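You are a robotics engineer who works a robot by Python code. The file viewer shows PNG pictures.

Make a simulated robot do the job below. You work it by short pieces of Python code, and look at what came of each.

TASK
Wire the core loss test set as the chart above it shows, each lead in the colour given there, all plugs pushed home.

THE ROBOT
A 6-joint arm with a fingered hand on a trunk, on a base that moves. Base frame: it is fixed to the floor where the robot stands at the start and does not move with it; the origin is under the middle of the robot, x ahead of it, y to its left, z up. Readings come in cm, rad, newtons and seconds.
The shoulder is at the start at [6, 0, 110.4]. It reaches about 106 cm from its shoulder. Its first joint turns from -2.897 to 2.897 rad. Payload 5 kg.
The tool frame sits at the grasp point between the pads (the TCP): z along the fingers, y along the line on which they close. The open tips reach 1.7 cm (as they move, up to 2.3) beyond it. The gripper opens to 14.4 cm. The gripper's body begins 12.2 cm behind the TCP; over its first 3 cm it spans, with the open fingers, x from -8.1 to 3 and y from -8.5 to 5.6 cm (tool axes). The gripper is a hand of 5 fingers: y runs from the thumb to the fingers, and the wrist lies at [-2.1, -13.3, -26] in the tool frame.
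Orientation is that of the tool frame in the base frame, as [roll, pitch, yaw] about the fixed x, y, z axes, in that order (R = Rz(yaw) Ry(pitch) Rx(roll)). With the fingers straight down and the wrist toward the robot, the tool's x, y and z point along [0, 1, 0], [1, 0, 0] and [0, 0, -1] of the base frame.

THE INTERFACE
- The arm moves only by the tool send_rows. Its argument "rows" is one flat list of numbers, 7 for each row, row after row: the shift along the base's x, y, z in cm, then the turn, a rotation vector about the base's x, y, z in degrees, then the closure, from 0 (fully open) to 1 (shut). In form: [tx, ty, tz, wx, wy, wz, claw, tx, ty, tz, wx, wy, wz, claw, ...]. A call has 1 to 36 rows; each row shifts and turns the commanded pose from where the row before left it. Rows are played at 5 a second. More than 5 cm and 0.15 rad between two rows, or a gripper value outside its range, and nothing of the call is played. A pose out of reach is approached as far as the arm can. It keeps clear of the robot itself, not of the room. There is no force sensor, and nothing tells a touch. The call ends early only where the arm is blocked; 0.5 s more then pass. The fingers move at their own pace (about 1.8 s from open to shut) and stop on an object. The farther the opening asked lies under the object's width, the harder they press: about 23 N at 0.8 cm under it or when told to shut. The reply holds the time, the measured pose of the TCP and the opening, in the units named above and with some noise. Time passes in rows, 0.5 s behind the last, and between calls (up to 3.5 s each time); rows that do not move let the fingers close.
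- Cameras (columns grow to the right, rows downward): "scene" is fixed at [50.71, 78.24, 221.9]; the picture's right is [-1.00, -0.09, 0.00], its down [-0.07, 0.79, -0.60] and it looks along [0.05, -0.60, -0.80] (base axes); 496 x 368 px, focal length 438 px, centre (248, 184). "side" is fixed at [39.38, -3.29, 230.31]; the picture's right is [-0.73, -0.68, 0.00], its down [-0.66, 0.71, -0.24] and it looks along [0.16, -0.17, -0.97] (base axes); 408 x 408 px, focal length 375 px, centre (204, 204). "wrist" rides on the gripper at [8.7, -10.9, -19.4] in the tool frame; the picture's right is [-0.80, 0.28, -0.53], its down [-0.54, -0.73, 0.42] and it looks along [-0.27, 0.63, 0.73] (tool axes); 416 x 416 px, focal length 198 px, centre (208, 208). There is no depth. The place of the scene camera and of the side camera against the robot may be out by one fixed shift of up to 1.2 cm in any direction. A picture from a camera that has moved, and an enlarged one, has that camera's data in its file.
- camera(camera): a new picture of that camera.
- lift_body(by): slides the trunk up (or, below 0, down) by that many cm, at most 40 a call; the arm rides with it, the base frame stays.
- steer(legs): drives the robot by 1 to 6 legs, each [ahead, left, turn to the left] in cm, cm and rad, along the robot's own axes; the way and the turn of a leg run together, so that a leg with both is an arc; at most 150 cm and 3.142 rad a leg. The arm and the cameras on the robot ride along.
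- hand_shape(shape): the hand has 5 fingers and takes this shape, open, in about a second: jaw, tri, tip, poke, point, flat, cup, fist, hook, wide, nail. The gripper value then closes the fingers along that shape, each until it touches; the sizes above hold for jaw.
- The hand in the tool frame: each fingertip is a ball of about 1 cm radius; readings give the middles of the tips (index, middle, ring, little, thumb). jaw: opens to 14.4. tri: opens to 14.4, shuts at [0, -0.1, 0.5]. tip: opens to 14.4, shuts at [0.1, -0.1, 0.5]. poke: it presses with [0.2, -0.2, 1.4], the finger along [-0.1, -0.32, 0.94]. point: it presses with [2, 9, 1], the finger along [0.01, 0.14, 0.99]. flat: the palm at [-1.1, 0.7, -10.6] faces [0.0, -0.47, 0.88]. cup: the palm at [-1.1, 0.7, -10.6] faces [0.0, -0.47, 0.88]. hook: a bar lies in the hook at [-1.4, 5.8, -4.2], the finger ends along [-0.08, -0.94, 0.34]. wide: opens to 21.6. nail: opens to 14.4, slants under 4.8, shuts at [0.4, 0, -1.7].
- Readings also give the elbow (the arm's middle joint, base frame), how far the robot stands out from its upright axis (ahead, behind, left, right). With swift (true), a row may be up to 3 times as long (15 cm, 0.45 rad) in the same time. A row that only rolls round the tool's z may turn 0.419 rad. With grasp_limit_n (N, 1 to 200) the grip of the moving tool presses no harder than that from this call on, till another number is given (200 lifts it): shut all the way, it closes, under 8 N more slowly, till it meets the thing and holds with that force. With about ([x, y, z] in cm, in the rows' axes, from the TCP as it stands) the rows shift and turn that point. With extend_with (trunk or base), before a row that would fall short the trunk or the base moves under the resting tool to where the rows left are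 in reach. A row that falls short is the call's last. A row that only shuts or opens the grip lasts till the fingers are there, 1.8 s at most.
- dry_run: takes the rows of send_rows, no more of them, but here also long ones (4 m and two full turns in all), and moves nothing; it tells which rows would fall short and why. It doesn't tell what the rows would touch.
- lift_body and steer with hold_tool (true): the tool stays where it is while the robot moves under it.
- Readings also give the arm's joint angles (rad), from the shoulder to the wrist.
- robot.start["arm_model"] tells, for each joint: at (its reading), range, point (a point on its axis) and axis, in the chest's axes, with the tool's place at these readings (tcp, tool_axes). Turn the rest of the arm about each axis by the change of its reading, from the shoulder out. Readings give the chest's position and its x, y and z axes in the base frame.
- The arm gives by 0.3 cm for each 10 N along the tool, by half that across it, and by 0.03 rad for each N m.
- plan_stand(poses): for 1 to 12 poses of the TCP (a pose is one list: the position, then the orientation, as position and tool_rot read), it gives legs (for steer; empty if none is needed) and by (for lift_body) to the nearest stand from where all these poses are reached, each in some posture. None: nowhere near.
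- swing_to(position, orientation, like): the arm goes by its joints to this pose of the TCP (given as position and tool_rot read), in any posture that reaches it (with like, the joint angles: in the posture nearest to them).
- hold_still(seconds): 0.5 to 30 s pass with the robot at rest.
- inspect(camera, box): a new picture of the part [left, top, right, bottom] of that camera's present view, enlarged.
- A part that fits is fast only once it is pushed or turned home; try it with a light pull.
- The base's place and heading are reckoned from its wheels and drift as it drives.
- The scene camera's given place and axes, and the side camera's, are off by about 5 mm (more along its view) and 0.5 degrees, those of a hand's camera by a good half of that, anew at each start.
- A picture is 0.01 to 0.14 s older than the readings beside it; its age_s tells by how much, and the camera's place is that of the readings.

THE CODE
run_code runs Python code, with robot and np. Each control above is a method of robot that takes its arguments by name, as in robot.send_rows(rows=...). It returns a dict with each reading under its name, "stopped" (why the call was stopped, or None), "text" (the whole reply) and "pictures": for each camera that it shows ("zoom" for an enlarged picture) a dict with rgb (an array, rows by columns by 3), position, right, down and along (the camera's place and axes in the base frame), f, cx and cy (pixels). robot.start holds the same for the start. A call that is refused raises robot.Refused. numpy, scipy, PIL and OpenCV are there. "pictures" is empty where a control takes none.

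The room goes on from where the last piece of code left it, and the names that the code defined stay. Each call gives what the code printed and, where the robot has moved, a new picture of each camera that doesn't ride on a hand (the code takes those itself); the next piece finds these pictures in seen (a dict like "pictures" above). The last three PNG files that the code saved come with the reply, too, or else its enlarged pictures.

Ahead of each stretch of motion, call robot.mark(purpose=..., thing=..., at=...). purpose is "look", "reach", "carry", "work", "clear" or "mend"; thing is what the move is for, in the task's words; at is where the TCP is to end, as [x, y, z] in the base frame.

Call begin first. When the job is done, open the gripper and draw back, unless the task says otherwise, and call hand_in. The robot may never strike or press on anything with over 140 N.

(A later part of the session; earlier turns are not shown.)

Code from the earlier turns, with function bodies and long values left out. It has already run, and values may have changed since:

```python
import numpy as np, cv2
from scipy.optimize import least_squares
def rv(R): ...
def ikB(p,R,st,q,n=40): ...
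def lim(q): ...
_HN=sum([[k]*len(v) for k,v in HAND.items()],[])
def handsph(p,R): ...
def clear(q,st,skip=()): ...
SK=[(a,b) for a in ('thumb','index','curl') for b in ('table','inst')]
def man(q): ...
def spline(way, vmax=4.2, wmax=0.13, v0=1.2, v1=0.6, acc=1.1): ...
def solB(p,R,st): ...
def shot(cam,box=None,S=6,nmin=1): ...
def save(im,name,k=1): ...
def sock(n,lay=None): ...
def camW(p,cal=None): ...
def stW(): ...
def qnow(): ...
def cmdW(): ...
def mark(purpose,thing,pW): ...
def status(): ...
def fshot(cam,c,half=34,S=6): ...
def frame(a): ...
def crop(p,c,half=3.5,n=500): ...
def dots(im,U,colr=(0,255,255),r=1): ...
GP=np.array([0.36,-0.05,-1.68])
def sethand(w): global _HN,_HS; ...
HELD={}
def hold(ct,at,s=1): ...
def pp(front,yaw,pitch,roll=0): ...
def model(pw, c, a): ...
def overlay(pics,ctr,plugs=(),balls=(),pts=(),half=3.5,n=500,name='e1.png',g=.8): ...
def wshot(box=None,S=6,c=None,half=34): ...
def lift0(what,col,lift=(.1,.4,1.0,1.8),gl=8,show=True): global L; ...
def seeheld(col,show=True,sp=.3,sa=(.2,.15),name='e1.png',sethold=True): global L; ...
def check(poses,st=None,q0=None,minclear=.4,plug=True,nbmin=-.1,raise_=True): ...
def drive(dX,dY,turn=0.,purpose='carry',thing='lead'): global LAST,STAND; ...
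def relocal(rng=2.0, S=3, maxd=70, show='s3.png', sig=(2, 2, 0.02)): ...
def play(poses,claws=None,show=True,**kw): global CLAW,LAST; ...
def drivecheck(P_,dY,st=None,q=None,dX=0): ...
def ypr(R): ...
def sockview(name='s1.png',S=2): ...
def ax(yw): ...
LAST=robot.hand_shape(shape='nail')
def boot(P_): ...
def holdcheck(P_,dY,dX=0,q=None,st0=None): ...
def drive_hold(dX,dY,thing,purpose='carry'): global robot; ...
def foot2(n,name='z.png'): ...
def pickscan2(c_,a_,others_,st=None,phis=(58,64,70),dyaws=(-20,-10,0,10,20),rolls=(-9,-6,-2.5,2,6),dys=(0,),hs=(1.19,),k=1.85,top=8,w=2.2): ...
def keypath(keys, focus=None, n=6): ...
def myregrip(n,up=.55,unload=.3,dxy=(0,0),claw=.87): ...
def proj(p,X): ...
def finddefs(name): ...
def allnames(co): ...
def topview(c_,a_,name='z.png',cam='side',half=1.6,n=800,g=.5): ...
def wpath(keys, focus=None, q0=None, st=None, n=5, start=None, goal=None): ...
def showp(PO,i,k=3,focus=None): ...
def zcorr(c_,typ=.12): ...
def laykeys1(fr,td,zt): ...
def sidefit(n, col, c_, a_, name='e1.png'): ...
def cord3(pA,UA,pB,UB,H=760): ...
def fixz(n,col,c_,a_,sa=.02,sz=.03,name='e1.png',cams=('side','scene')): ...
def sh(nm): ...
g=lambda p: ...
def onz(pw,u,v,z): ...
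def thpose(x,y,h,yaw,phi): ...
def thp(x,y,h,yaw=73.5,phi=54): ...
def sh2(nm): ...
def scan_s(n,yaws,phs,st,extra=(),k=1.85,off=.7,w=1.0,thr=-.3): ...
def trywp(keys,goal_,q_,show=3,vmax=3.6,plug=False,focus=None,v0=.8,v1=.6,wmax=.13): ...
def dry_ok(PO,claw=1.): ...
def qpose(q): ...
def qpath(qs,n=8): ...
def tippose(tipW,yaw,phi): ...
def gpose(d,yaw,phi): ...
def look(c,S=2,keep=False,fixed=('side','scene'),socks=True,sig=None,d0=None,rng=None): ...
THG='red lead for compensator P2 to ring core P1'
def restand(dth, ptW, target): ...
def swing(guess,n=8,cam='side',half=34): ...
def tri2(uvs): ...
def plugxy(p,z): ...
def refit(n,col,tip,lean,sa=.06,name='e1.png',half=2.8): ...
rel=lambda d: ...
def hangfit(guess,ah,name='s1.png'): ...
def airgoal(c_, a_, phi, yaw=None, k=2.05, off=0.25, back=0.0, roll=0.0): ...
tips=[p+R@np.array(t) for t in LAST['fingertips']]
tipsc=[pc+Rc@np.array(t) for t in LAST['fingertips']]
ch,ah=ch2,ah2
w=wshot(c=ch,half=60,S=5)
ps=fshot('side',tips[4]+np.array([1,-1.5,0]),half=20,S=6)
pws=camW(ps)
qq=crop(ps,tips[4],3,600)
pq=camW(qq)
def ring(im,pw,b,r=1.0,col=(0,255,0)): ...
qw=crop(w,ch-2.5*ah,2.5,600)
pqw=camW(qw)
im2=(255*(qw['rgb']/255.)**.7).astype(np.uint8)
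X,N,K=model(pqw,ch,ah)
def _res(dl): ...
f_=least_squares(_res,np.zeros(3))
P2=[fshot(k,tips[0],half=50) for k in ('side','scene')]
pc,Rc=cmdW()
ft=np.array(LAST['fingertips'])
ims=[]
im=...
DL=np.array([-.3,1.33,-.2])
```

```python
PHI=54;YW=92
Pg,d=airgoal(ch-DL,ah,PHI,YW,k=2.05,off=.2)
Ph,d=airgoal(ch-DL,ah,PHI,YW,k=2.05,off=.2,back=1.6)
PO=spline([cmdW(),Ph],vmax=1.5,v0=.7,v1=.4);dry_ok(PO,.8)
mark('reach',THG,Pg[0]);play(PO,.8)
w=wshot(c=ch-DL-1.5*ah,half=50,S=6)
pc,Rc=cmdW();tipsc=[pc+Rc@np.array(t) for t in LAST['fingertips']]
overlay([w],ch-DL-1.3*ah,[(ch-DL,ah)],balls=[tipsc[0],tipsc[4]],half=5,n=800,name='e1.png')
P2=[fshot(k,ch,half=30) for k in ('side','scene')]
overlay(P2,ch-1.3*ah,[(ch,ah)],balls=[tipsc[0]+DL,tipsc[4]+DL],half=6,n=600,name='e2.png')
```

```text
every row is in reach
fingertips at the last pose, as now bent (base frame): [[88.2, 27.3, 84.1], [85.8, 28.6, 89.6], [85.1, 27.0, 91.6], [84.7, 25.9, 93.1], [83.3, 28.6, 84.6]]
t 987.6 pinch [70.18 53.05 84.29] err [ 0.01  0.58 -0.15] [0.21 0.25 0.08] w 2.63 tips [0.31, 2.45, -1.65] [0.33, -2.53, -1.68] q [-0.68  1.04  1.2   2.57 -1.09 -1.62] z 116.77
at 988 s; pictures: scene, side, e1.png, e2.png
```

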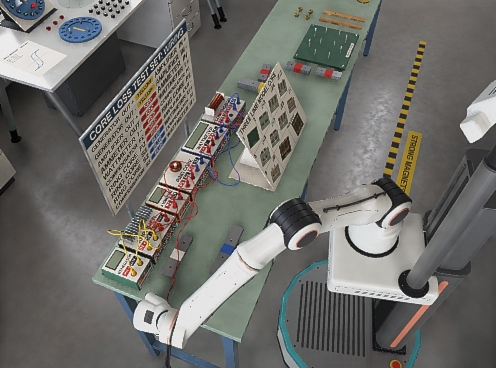

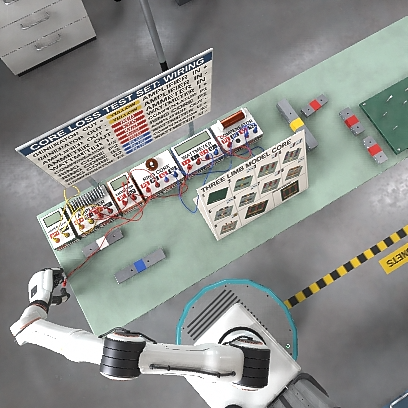

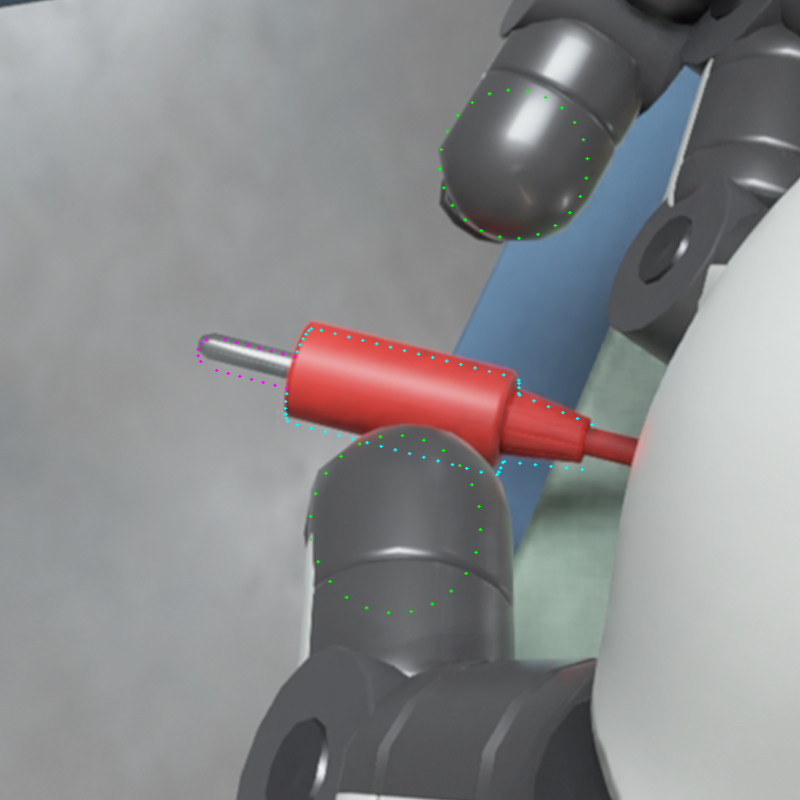

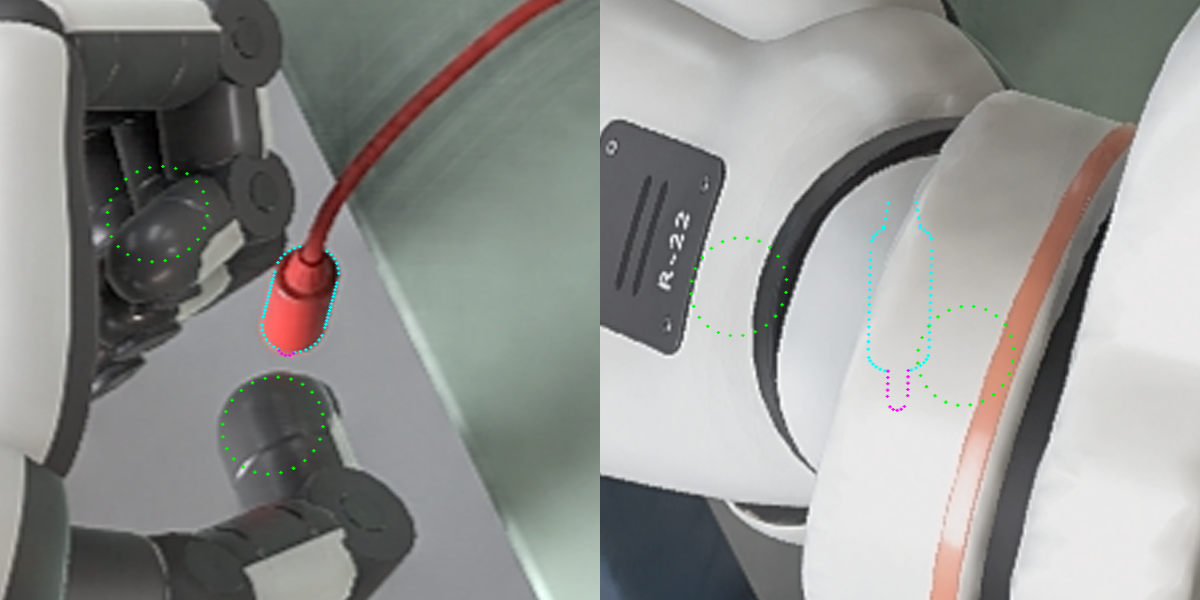

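```python
Pg,d=airgoal(ch-DL,ah,PHI,YW,k=2.05,off=.08)
PO=spline([cmdW(),Pg],vmax=.9,v0=.5,v1=.3);dry_ok(PO,.8)
mark('reach',THG,Pg[0]);play(PO,.8,show=False)
play([Pg],1.,grasp_limit_n=10)
pc,Rc=cmdW();tipsc=[pc+Rc@np.array(t) for t in LAST['fingertips']]
w=wshot(c=ch-DL-1.5*ah,half=50,S=6)
overlay([w],ch-DL-1.3*ah,[(ch-DL,ah)],balls=[tipsc[0],tipsc[4]],half=5,n=800,name='e1.png')
P2=[fshot(k,ch,half=30) for k in ('side',)]
overlay(P2,ch-1.3*ah,[(ch,ah)],balls=[tipsc[0]+DL,tipsc[4]+DL],half=6,n=600,name='e2.png')
import inspect as _i
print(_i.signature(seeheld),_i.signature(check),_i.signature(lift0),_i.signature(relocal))
```

```text
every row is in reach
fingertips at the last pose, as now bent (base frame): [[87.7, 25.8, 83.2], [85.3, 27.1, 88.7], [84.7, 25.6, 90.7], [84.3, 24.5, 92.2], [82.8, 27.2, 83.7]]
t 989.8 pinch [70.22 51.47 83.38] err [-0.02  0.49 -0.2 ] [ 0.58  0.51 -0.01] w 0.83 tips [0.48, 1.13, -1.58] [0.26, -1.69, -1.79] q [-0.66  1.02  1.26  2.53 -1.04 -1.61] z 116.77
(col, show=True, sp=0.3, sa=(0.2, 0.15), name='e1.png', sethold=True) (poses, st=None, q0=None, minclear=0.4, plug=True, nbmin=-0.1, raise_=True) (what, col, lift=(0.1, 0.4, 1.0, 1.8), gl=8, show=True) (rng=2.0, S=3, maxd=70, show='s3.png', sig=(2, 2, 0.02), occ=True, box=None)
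at 990 s; pictures: scene, side, e1.png, e2.png
```

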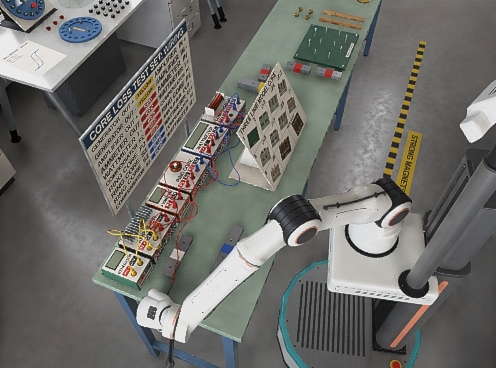

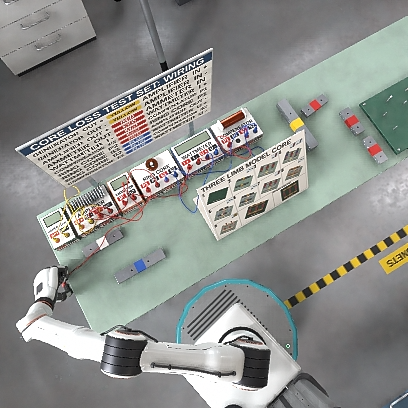

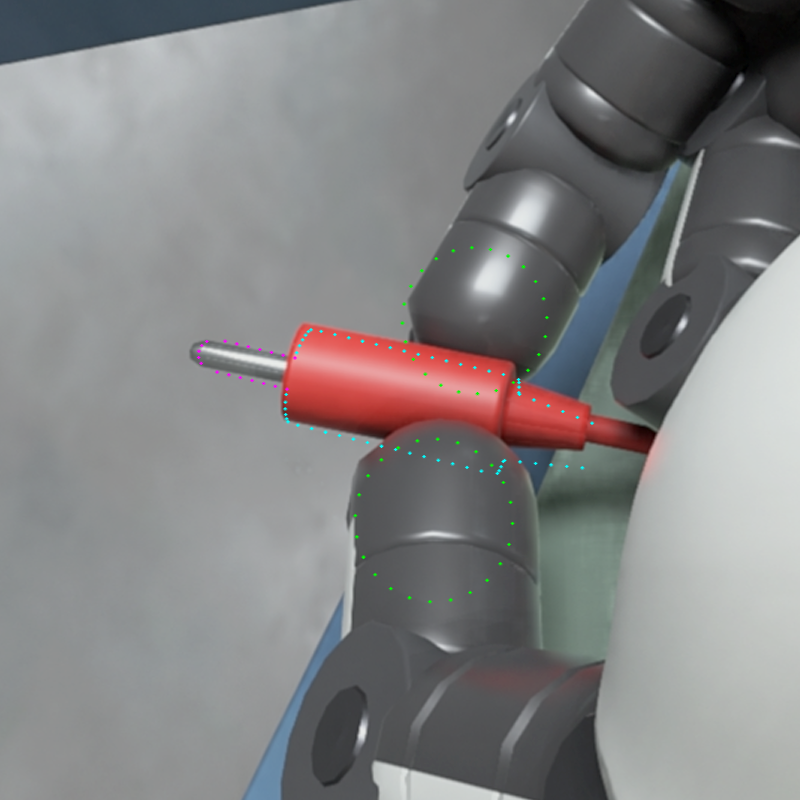

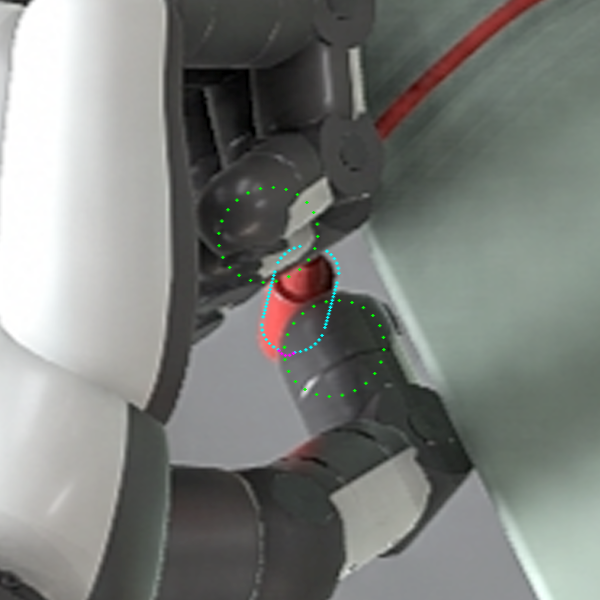

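```python
pc,Rc=cmdW();hold(Rc.T@(ch-DL-pc),Rc.T@ah);print(HELD)
r_=seeheld('r');print(r_);print(HELD)
pp_=shot('side',[20,170,200,330],5)
save(pp_['rgb'],'e2.png')
```

```text
{'ct': array([ 1.97, -0.2 , -0.41]), 'at': array([0.81, 0.  , 0.59]), 's': 1, 'F': array([[ 0.81,  0.  ,  0.59],
       [ 0.  , -1.  ,  0.  ],
       [ 0.59,  0.  , -0.81]])}
plug c [69.81 52.09 81.81] yaw 106.9 pitch 58.6 n [63, 2, 0] inl 65 tip sd [0.19 0.13 0.2 ] ang sd [1.02 0.63]
in hand: front [ 2.11 -0.24 -0.51] phi 54.0 side -2.9 grip at -2.11 offset [ 0.05 -0.08 -0.07]
(array([69.81, 52.09, 81.81]), array([-0.15,  0.5 , -0.85]))
{'ct': array([ 2.11, -0.24, -0.51]), 'at': array([ 0.81, -0.05,  0.59]), 's': 1, 'F': array([[ 0.81, -0.04,  0.59],
       [-0.05, -1.  ,  0.  ],
       [ 0.59, -0.03, -0.81]])}
at 990 s; pictures: e1.png, e2.png
```

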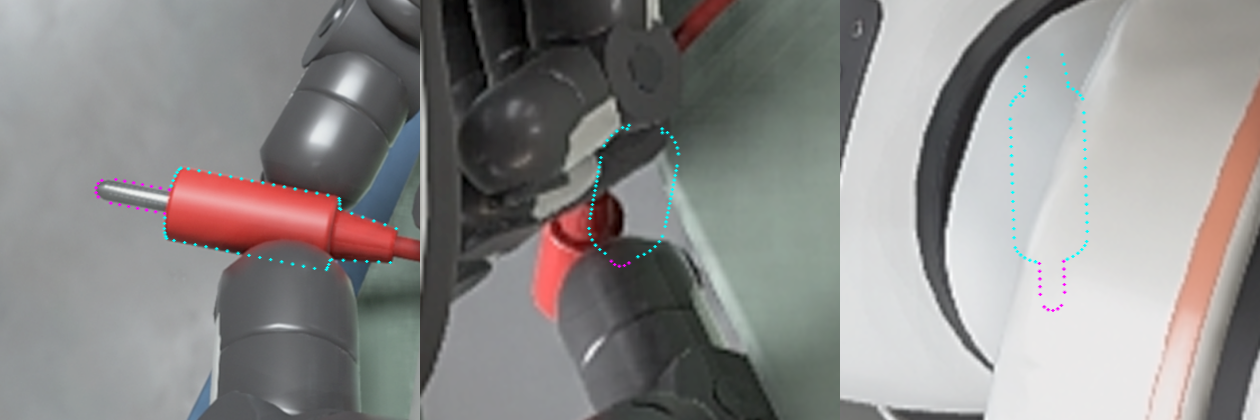

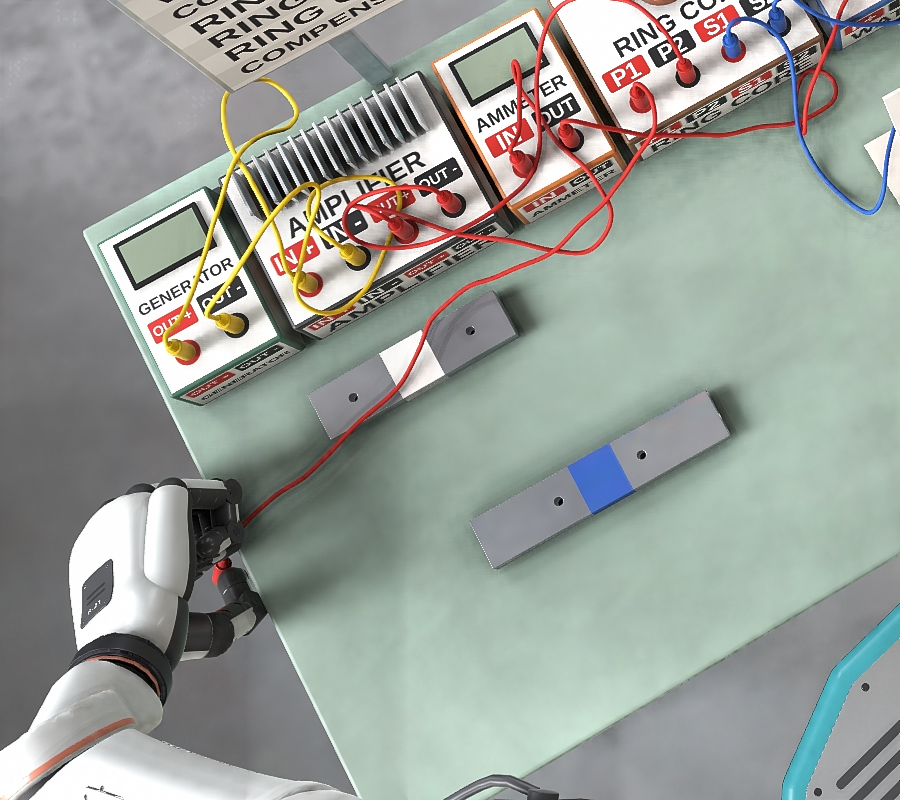

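```python
print(stW(),SK)
sethand(.8)
for tgt,yw,pt in [((73,-21,127),196,78),((74,-20,124),196,78),((76,-20,122),200,80),((76,-18,120),196,80),((74,-18,122),190,78)]:
    Pm=pp(tgt,yw,pt);q=solB(*Pm,stW());print(tgt,yw,pt,q if q is None else np.round(q,2),holdcheck(Pm,-62.5),'cord %.1f'%np.linalg.norm(np.array(tgt)+[0,0,4]-sock('RP1')-[0,0,4]))
```

```text
(np.float64(10.638648919797534), np.float64(5.632225830794868), np.float64(0.2202027737038303), np.float64(116.76999999999998)) [('thumb', 'table'), ('thumb', 'inst'), ('index', 'table'), ('index', 'inst'), ('curl', 'table'), ('curl', 'inst')]
(73, -21, 127) 196 78 [ 0.99  0.63  0.9  -1.3  -2.37  1.35] lim 0.49 man 5.2 clear (np.float64(16.127883801037473), 'index', 'card') q0 [ 0.99  0.63  0.9  -1.3  -2.37  1.35] q1 [-0.14  0.14  1.6  -1.98 -0.97  1.24] cord 45.9
(74, -20, 124) 196 78 [ 0.97  0.63  0.99 -1.39 -2.26  1.22] lim 0.60 man 6.0 clear (np.float64(13.584549346945826), 'index', 'card') q0 [ 0.97  0.63  0.99 -1.39 -2.26  1.22] q1 [-0.15  0.19  1.62 -1.95 -0.91  1.16] cord 42.8
(76, -20, 122) 200 80 [ 0.95  0.72  0.89 -1.33 -2.32  1.21] lim 0.54 man 5.3 clear (np.float64(12.372195665587432), 'index', 'card') q0 [ 0.95  0.72  0.89 -1.33 -2.32  1.21] q1 [-0.11  0.26  1.59 -1.85 -0.96  1.01] cord 40.9
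(76, -18, 120) 196 80 [ 0.93  0.62  1.11 -1.47 -2.1   1.03] lim 0.77 man 7.2 clear (np.float64(10.748324049439335), 'index', 'card') q0 [ 0.93  0.62  1.11 -1.47 -2.1   1.03] q1 [-0.17  0.26  1.63 -1.88 -0.81  0.99] cord 38.1
(74, -18, 122) 190 78 [ 0.95  0.5   1.23 -1.53 -2.    1.05] lim 0.74 man 7.3 clear (np.float64(11.82108520431976), 'index', 'card') q0 [ 0.95  0.5   1.23 -1.53 -2.    1.05] q1 [-0.22  0.18  1.67 -2.03 -0.72  1.2 ] cord 40.0
at 990 s; pictures: none, as the robot has not moved
```

```python
stB=(10.6,-57.,.22,116.77)
for r_ in scan_s('CP2',range(230,262,4),[54],stB,k=2.1,off=.1,w=.8)[:8]:print(r_[1:])
sethand(.8)
for tgt,yw,pt in [((74,30,120),230,85),((76,30,120),240,88),((76,32,118),240,88),((74,32,120),220,80),((78,30,118),240,88)]:
    Pm=pp(tgt,yw,pt);q=solB(*Pm,stW())
    if q is None:print(tgt,None);continue
    cls=[clear(q,(stW()[0],y,stW()[2],stW()[3]),SK) for y in np.linspace(5.6,-57,20)]
    print(tgt,yw,pt,np.round(q,2),'lim %.2f man %.1f'%(lim(q),man(q)),min(cls,key=lambda z:z[0]))
sh('drive');sh('drivecheck')
```

```text
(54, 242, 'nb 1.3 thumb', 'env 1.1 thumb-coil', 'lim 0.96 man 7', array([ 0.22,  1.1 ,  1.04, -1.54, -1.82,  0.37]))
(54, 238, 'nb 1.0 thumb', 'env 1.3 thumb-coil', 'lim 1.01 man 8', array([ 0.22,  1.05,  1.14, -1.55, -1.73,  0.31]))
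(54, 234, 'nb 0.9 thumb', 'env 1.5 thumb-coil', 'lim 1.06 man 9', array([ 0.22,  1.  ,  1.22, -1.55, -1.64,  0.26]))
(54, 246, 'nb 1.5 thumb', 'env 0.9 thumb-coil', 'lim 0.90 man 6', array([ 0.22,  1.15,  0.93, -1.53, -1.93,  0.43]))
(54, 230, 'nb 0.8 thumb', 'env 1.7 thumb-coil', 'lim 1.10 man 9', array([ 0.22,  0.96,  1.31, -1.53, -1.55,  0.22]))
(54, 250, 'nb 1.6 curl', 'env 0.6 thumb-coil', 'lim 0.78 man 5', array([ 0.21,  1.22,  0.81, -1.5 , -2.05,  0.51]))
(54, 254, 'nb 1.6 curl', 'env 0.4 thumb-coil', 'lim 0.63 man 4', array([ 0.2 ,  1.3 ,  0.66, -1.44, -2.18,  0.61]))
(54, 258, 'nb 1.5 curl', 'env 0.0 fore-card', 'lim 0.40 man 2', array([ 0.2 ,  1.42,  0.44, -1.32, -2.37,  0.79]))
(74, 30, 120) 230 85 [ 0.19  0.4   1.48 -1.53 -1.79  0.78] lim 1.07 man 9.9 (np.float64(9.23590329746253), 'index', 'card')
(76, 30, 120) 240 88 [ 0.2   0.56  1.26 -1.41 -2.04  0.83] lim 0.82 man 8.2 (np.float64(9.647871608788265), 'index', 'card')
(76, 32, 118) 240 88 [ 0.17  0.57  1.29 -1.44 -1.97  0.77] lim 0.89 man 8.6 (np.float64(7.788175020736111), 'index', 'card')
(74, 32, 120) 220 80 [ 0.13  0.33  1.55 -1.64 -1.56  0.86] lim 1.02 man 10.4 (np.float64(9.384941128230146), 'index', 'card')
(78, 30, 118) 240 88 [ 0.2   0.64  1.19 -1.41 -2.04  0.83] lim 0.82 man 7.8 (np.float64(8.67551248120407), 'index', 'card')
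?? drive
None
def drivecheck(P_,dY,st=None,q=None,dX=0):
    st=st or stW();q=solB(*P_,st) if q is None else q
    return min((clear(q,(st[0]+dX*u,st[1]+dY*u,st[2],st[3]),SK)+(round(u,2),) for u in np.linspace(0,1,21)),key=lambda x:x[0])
at 990 s; pictures: none, as the robot has not moved
```

```python
sethand(.8)
Pm=pp((75,31,119),232,86);qm=solB(*Pm,stW());print(qm)
g0=cmdW()[0]+cmdW()[1]@GP;q0=qnow();print(g0)
keys=[(g0+[0,.2,3],None),(g0+[0,-1,9],(2.45,-1.05,-1.6)),((70.5,47,99),(2.0,-.9,-1.35)),((72,42,104),(1.2,-.78,-.85)),((73,37,108),(.1,-.7,0.05)),((74,33,113),(-.9,-1.05,.75))]
try:
    PO,i=trywp(keys,Pm,qm,show=2,plug=True)
except Exception as e:print(e)
```

```text
[ 0.18  0.45  1.43 -1.51 -1.81  0.76]
[70.22 50.99 83.56]
n 28 lim 0.29 man 7.1 jump 0.43 clear 5.8 palm-table@0 seated 8.0 plug -0.0
[70. 51. 85.] (96, 58, 6) [-0.66  0.99  1.29  2.51 -1.05 -1.6 ] 5.8 palm-table
[70. 51. 90.] (97, 58, 4) [-0.67  0.86  1.38  2.49 -1.05 -1.6 ] 9.7 palm-inst
[70. 48. 97.] (103, 60, -4) [-0.67  0.67  1.62  2.22 -0.97 -1.48] 11.7 index-wh
[ 71.  45. 101.] (113, 58, -15) [-0.64  0.48  1.9   1.72 -0.85 -1.18] 13.5 thumb-wh
[ 72.  41. 105.] (124, 53, -24) [-0.51  0.33  2.14  1.08 -0.77 -0.76] 15.3 thumb-wh
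[ 73.  38. 107.] (129, 42, -31) [-0.3   0.23  2.27  0.35 -0.71 -0.15] 17.0 thumb-wh
[ 73.  35. 110.] (139, 37, -35) [-0.05  0.19  2.26 -0.42 -0.81  0.47] 18.8 curl-chart
[ 74.  33. 112.] (155, 40, -36) [ 0.09  0.23  2.15 -0.82 -1.    0.74] 17.9 curl-chart
[ 74.  33. 114.] (172, 48, -33) [ 0.15  0.26  2.06 -1.02 -1.13  0.75] 17.0 fore-card
[ 74.  32. 116.] (188, 58, -27) [ 0.18  0.29  1.95 -1.17 -1.27  0.75] 16.6 fore-card
[ 75.  32. 117.] (201, 67, -20) [ 0.2   0.33  1.82 -1.3  -1.41  0.75] 17.6 fore-card
[ 75.  31. 119.] (214, 76, -12) [ 0.2   0.37  1.68 -1.41 -1.56  0.76] 16.5 cam-card
[ 75.  31. 120.] (224, 83, -5) [ 0.19  0.41  1.54 -1.48 -1.7   0.76] 16.4 cam-card
[ 75.  31. 121.] (230, 86, -1) [ 0.18  0.44  1.46 -1.5  -1.79  0.76] 15.7 fore-chart
at 990 s; pictures: none, as the robot has not moved
```

```python
keys=[(g0+[0,.25,3],None),(g0+[0,-.6,9],(2.45,-1.05,-1.6)),((71,48,99),(2.0,-.92,-1.35)),((73,44,105),(1.2,-.80,-.8)),((74.5,39,110),(.1,-.8,0.05)),((75,34,115),(-.9,-1.15,.72))]
PO,i=trywp(keys,Pm,qm,show=2,plug=True,vmax=3.2,wmax=.115,v0=.6)
st_=stW();st2=(st_[0]+DL[0],st_[1]+DL[1],st_[2],st_[3]+DL[2])
print([('%.1f %s-%s'%clear(q,st2,())) for q in i['qs'][:8]])
print([round(float(np.linalg.norm(P_[0]+P_[1]@(HELD['ct']-4*HELD['at'])-sock('RP1')-[0,0,4])),1) for P_ in PO[::2]])
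dry_ok(PO,1.)
```

```text
n 30 lim 0.33 man 7.8 jump 0.34 clear 5.7 palm-table@0 seated 8.1 plug 0.0
[70. 51. 85.] (96, 58, 6) [-0.66  1.    1.29  2.51 -1.05 -1.6 ] 5.7 palm-table
[70. 51. 90.] (97, 58, 4) [-0.67  0.88  1.37  2.49 -1.05 -1.6 ] 9.5 palm-inst
[70. 49. 96.] (103, 60, -3) [-0.68  0.72  1.55  2.28 -1.   -1.52] 11.7 index-wh
[ 71.  47. 100.] (110, 58, -13) [-0.66  0.55  1.79  1.87 -0.89 -1.27] 13.5 thumb-wh
[ 73.  45. 104.] (119, 53, -23) [-0.59  0.41  2.    1.36 -0.81 -0.91] 15.1 thumb-wh
[ 74.  42. 107.] (128, 47, -31) [-0.45  0.31  2.17  0.77 -0.8  -0.47] 16.8 thumb-wh
[ 74.  39. 110.] (136, 40, -37) [-0.24  0.24  2.24  0.11 -0.8   0.05] 19.0 curl-chart
[ 75.  36. 113.] (147, 38, -39) [-0.03  0.23  2.2  -0.47 -0.93  0.5 ] 17.8 curl-chart
[ 75.  34. 114.] (163, 42, -38) [ 0.09  0.26  2.11 -0.81 -1.09  0.7 ] 17.3 curl-chart
[ 75.  34. 116.] (178, 50, -34) [ 0.15  0.28  2.01 -0.99 -1.21  0.73] 16.8 fore-card
[ 75.  33. 117.] (192, 58, -28) [ 0.18  0.31  1.91 -1.14 -1.33  0.74] 16.6 fore-card
[ 75.  32. 118.] (204, 67, -21) [ 0.2   0.35  1.79 -1.27 -1.46  0.75] 17.7 fore-card
[ 75.  32. 119.] (215, 75, -14) [ 0.2   0.38  1.66 -1.37 -1.59  0.75] 16.5 cam-card
[ 75.  31. 120.] (225, 83, -6) [ 0.19  0.42  1.54 -1.45 -1.71  0.76] 16.4 cam-card
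[ 75.  31. 121.] (231, 86, -1) [ 0.18  0.44  1.45 -1.5  -1.79  0.76] 15.7 fore-chart
['0.9 thumb-table', '1.4 thumb-table', '3.1 index-table', '5.8 index-table', '8.0 index-inst', '9.1 index-inst', '10.6 index-inst', '12.0 index-inst']
[46.3, 45.2, 43.6, 41.7, 39.5, 37.3, 35.3, 33.9, 33.6, 34.0, 34.5, 35.2, 35.9, 36.6, 37.0]
every row is in reach
fingertips at the last pose, as now bent (base frame): [[82.6, 7.4, 120.9], [81.0, 4.2, 125.7], [81.9, 4.0, 128.1], [82.4, 4.1, 129.9], [84.1, 5.0, 121.1]]
at 990 s; pictures: scene, side
```

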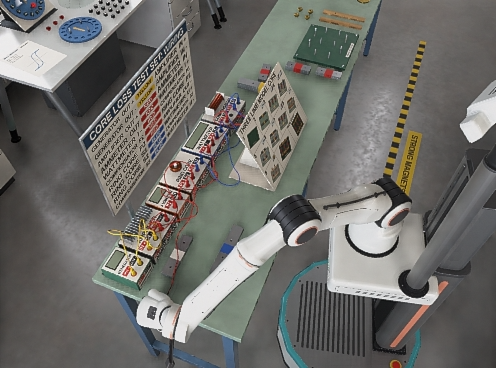

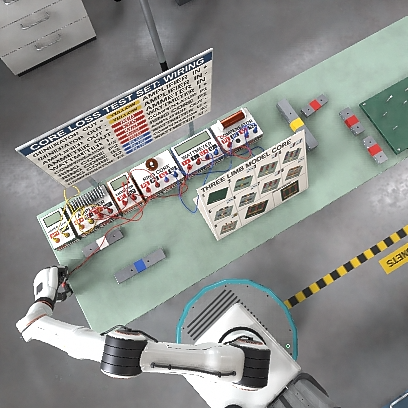

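```python
mark('carry',THG,Pm[0]);play(PO,1.,grasp_limit_n=10)
r_=seeheld('r')
pp_=shot('side',[20,120,280,330],4);save(pp_['rgb'],'e2.png')
pp_=shot('scene',[90,70,290,320],4);save(pp_['rgb'],'e3.png')
```

```text
t 996.3 pinch [ 75.16  31.79 121.05] err [ 0.08  0.55 -0.06] [-0.76 -0.19 -0.05] w 0.64 tips [0.48, 1.13, -1.58] [0.27, -1.53, -1.8] q [ 0.17  0.45  1.43 -1.53 -1.79  0.76] z 116.72
plug c [ 75.16  31.56 118.91] yaw -119.8 pitch 83.8 n [53, 0, 2] inl 55 tip sd [0.11 0.18 0.19] ang sd [1.23 0.26]
in hand: front [ 1.96  0.02 -0.16] phi 56.2 side -3.8 grip at -2.17 offset [-0.2   0.22  0.32]
at 996 s; pictures: scene, side, e1.png, e2.png, e3.png
```

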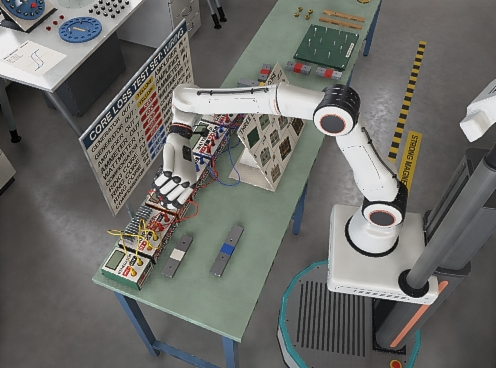

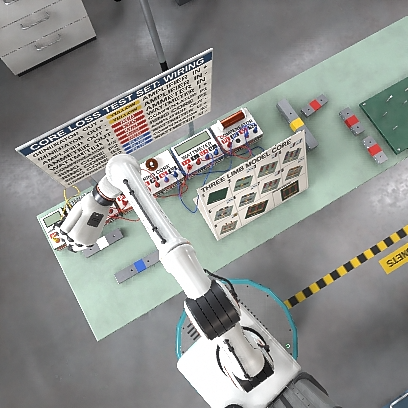

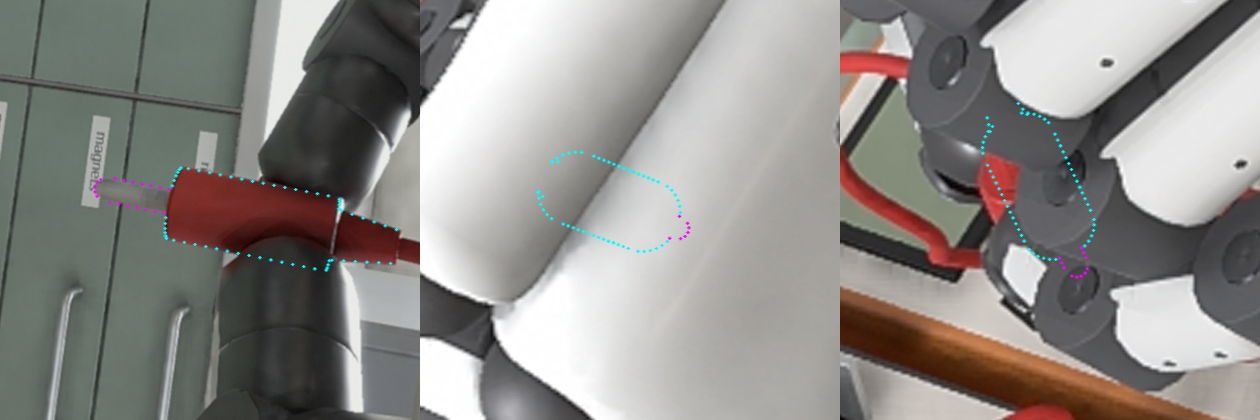

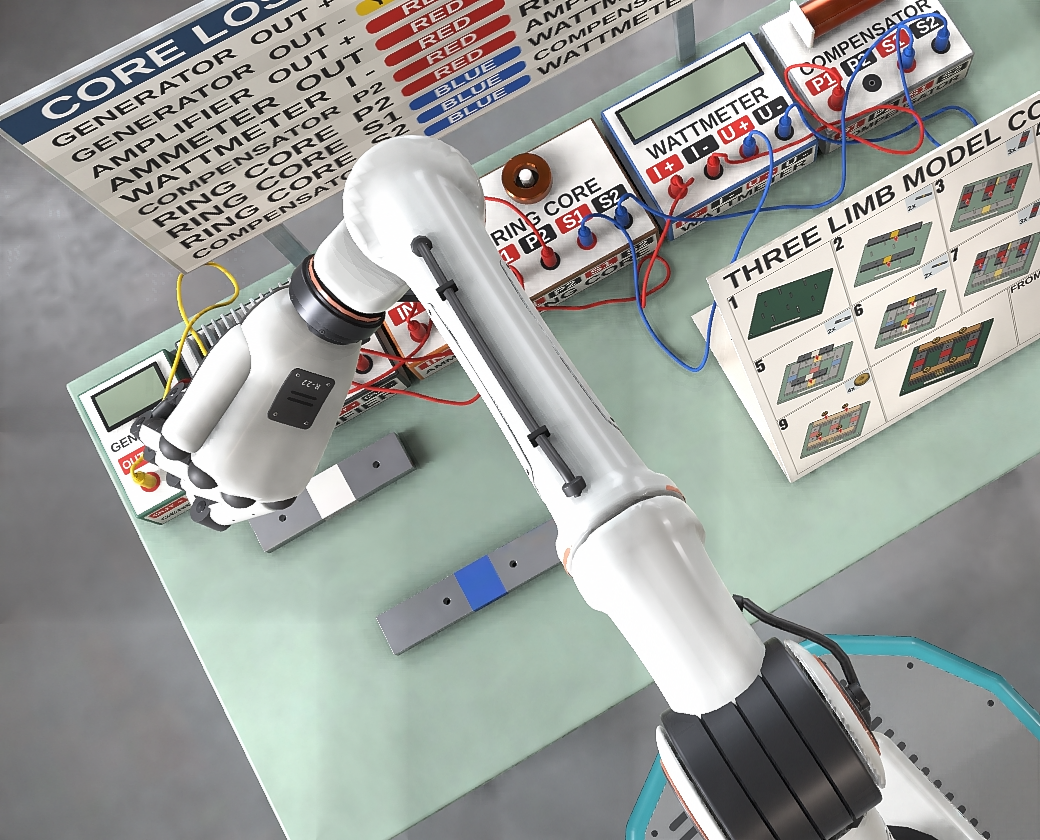

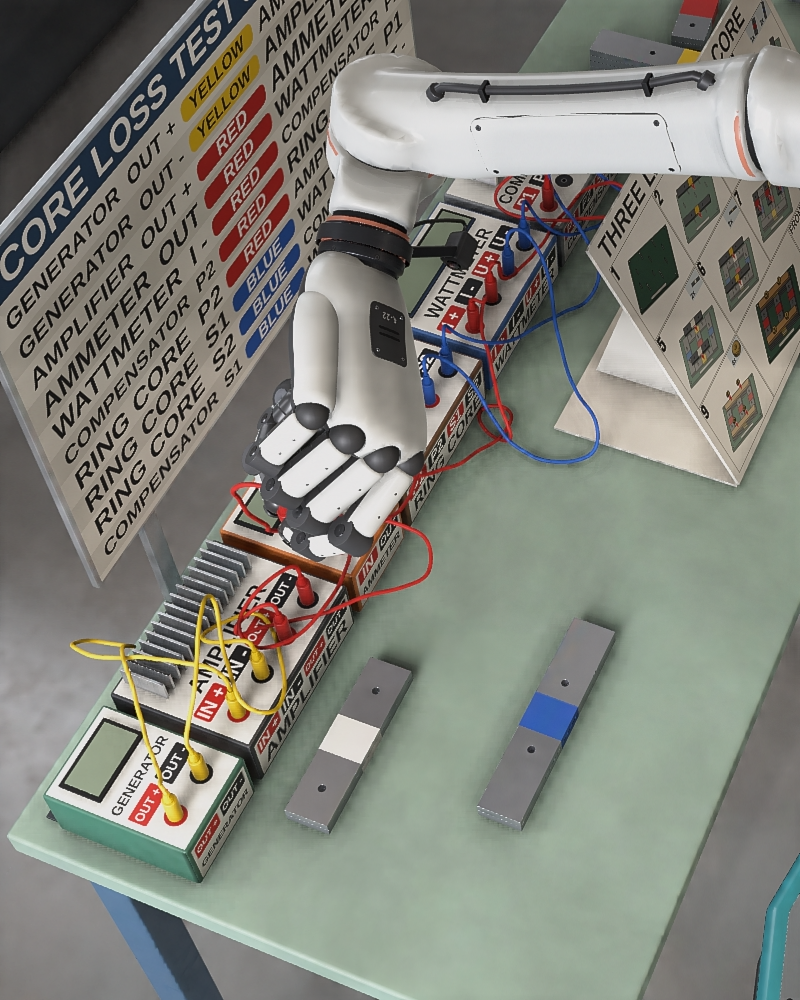

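```python
w=wshot(box=[0,0,416,416],S=3);save((255*(w['rgb']/255.)**.75).astype(np.uint8),'e1.png')
sethand(.64);print(drivecheck(cmdW(),-62.6,q=qnow()));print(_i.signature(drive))
```

```text
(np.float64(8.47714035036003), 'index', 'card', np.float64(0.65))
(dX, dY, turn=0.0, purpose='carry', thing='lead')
at 996 s; pictures: e1.png
```

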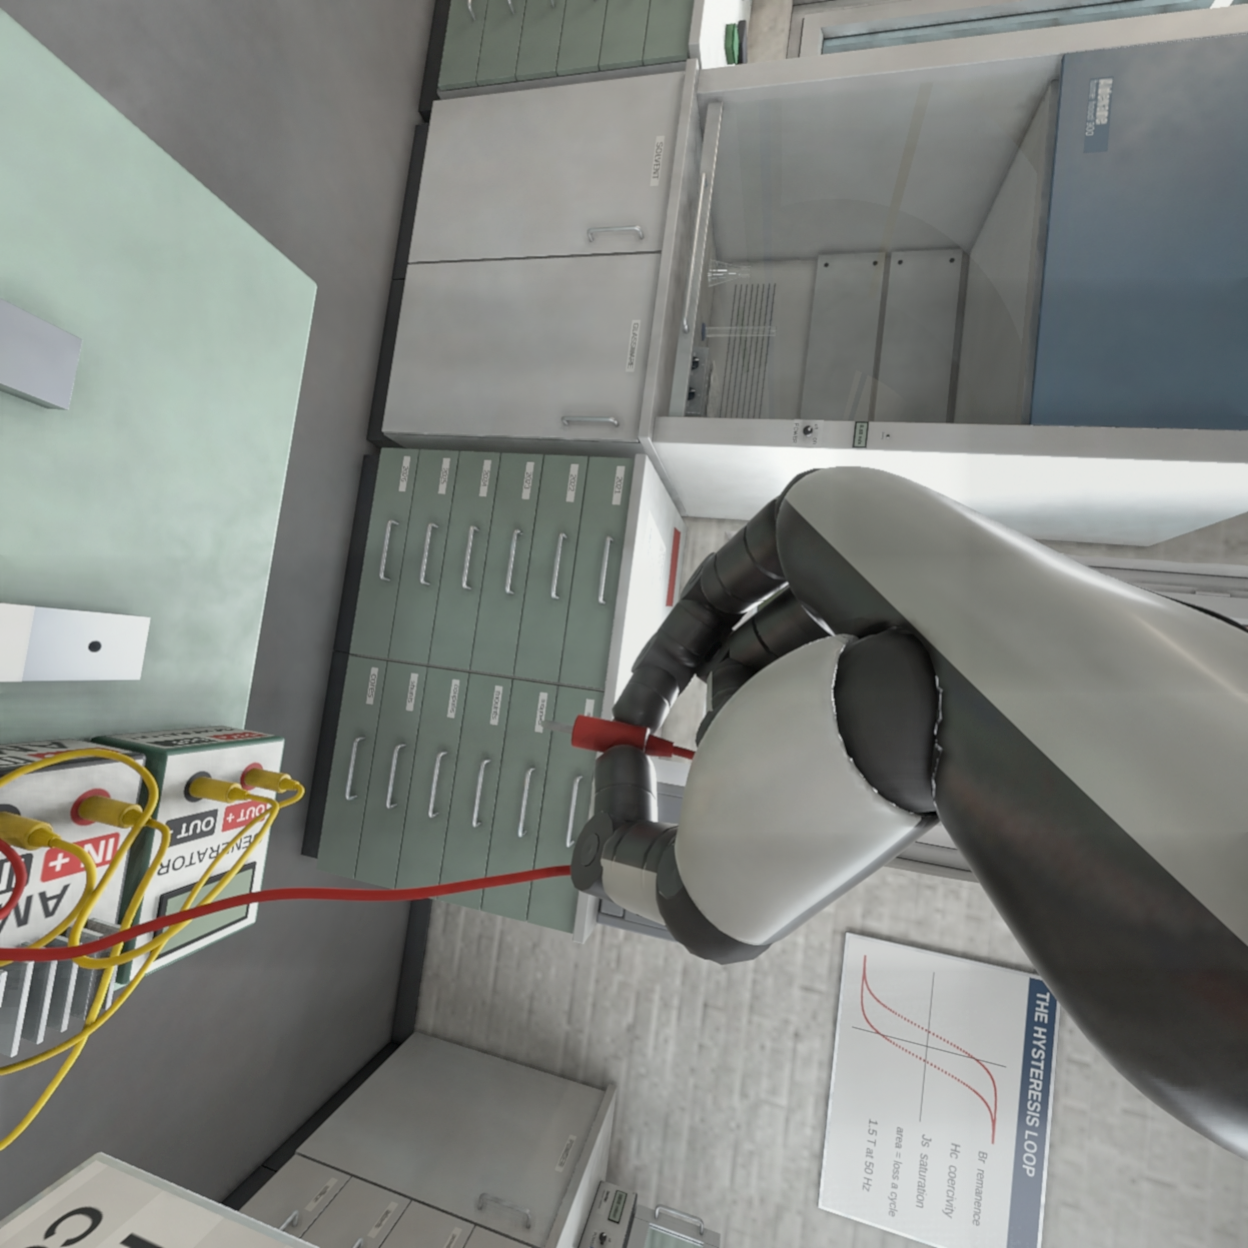

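```python
for Y_ in (-42,-46,-50,-54,-57):
    stB=(10.6,Y_,.22,116.72)
    print(Y_)
    for r_ in scan_s('CP2',range(226,256,4),[56],stB,k=2.15,off=.35,w=.64)[:3]:print('   ',r_[1:])
sethand(.64);print(HELD)
```

```text
-42
    (56, 238, 'nb 0.8 thumb', 'env 1.2 fore-card', 'lim 0.88 man 7', array([ 0.45,  1.1 ,  1.05, -1.52, -1.98,  0.34]))
    (56, 234, 'nb 0.7 thumb', 'env 1.2 fore-card', 'lim 0.98 man 8', array([ 0.45,  1.05,  1.14, -1.54, -1.89,  0.29]))
    (56, 242, 'nb 1.0 thumb', 'env 0.6 fore-card', 'lim 0.77 man 6', array([ 0.44,  1.16,  0.94, -1.5 , -2.09,  0.41]))
-46
    (56, 242, 'nb 1.0 thumb', 'env 1.3 thumb-coil', 'lim 0.85 man 7', array([ 0.39,  1.13,  1.  , -1.51, -2.01,  0.38]))
    (56, 246, 'nb 1.3 thumb', 'env 0.9 fore-card', 'lim 0.74 man 6', array([ 0.38,  1.19,  0.89, -1.48, -2.12,  0.45]))
    (56, 238, 'nb 0.8 thumb', 'env 1.5 thumb-coil', 'lim 0.95 man 7', array([ 0.39,  1.08,  1.1 , -1.53, -1.91,  0.31]))
-50
    (56, 246, 'nb 1.3 thumb', 'env 1.0 thumb-coil', 'lim 0.81 man 6', array([ 0.32,  1.17,  0.93, -1.49, -2.05,  0.42]))
    (56, 242, 'nb 1.0 thumb', 'env 1.3 thumb-coil', 'lim 0.92 man 7', array([ 0.33,  1.11,  1.03, -1.52, -1.94,  0.35]))
    (56, 250, 'nb 1.4 curl', 'env 0.8 thumb-coil', 'lim 0.69 man 5', array([ 0.32,  1.23,  0.8 , -1.45, -2.17,  0.51]))
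-54
    (56, 246, 'nb 1.3 thumb', 'env 1.0 thumb-coil', 'lim 0.88 man 6', array([ 0.27,  1.16,  0.95, -1.5 , -1.98,  0.4 ]))
    (56, 242, 'nb 1.0 thumb', 'env 1.3 thumb-coil', 'lim 0.96 man 7', array([ 0.27,  1.1 ,  1.06, -1.52, -1.88,  0.34]))
    (56, 250, 'nb 1.4 curl', 'env 0.8 thumb-coil', 'lim 0.76 man 5', array([ 0.26,  1.22,  0.83, -1.47, -2.1 ,  0.48]))
-57
    (56, 246, 'nb 1.3 thumb', 'env 1.0 thumb-coil', 'lim 0.91 man 6', array([ 0.23,  1.15,  0.95, -1.5 , -1.93,  0.4 ]))
    (56, 242, 'nb 1.0 thumb', 'env 1.3 thumb-coil', 'lim 0.96 man 7', array([ 0.23,  1.1 ,  1.06, -1.52, -1.83,  0.33]))
    (56, 250, 'nb 1.4 curl', 'env 0.8 thumb-coil', 'lim 0.80 man 5', array([ 0.22,  1.22,  0.83, -1.47, -2.05,  0.48]))
{'ct': array([ 1.96,  0.02, -0.16]), 'at': array([ 0.83, -0.07,  0.55]), 's': 1, 'F': array([[ 0.83, -0.06,  0.56],
       [-0.07, -1.  ,  0.  ],
       [ 0.55, -0.04, -0.83]])}
at 996 s; pictures: none, as the robot has not moved
```

```python
drive(0,-55,purpose='carry',thing=THG);status();print(LAST['text'][:200]);print(stW())
sockview('s1.png',S=2)
pp_=shot('side',[80,90,300,300],4);save(pp_['rgb'],'e2.png')
pp_=shot('scene',[110,50,300,270],4);save(pp_['rgb'],'e3.png')
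```

```text
stopped None base [ 10.11 -49.4    0.19 116.83]
t 999.6 pinch [ 75.35 -25.19 120.95] err [ 0.54  0.54 -0.16] [-0.69 -0.08  0.14] w 0.53 tips [0.54, 1.25, -1.44] [0.41, -1.44, -1.82] q [ 0.17  0.45  1.43 -1.52 -1.79  0.76] z 116.83
t 999.6 pinch [ 75.35 -25.19 120.95] err [ 0.54  0.54 -0.16] [-0.69 -0.08  0.14] w 0.53 tips [0.54, 1.25, -1.44] [0.41, -1.44, -1.82] q [ 0.17  0.45  1.43 -1.52 -1.79  0.76] z 116.83
t: 999.6
position: [65.82, -46.51, 120.14]
tool_rot: [3.077, 0.864, -2.657]
gripper_width: 0.53
shape: nail
fingertips: [[0.54, 1.25, -1.44], [-1.23, -0.27, -8.34], [-3.67, -0.59, -9.37], [-5.28, -0.7
(np.float64(10.114102712653887), np.float64(-49.39957725866032), np.float64(0.19154834351693004), np.float64(116.82999999999998))
at 1000 s; pictures: scene, side, s1.png, e2.png, e3.png
```

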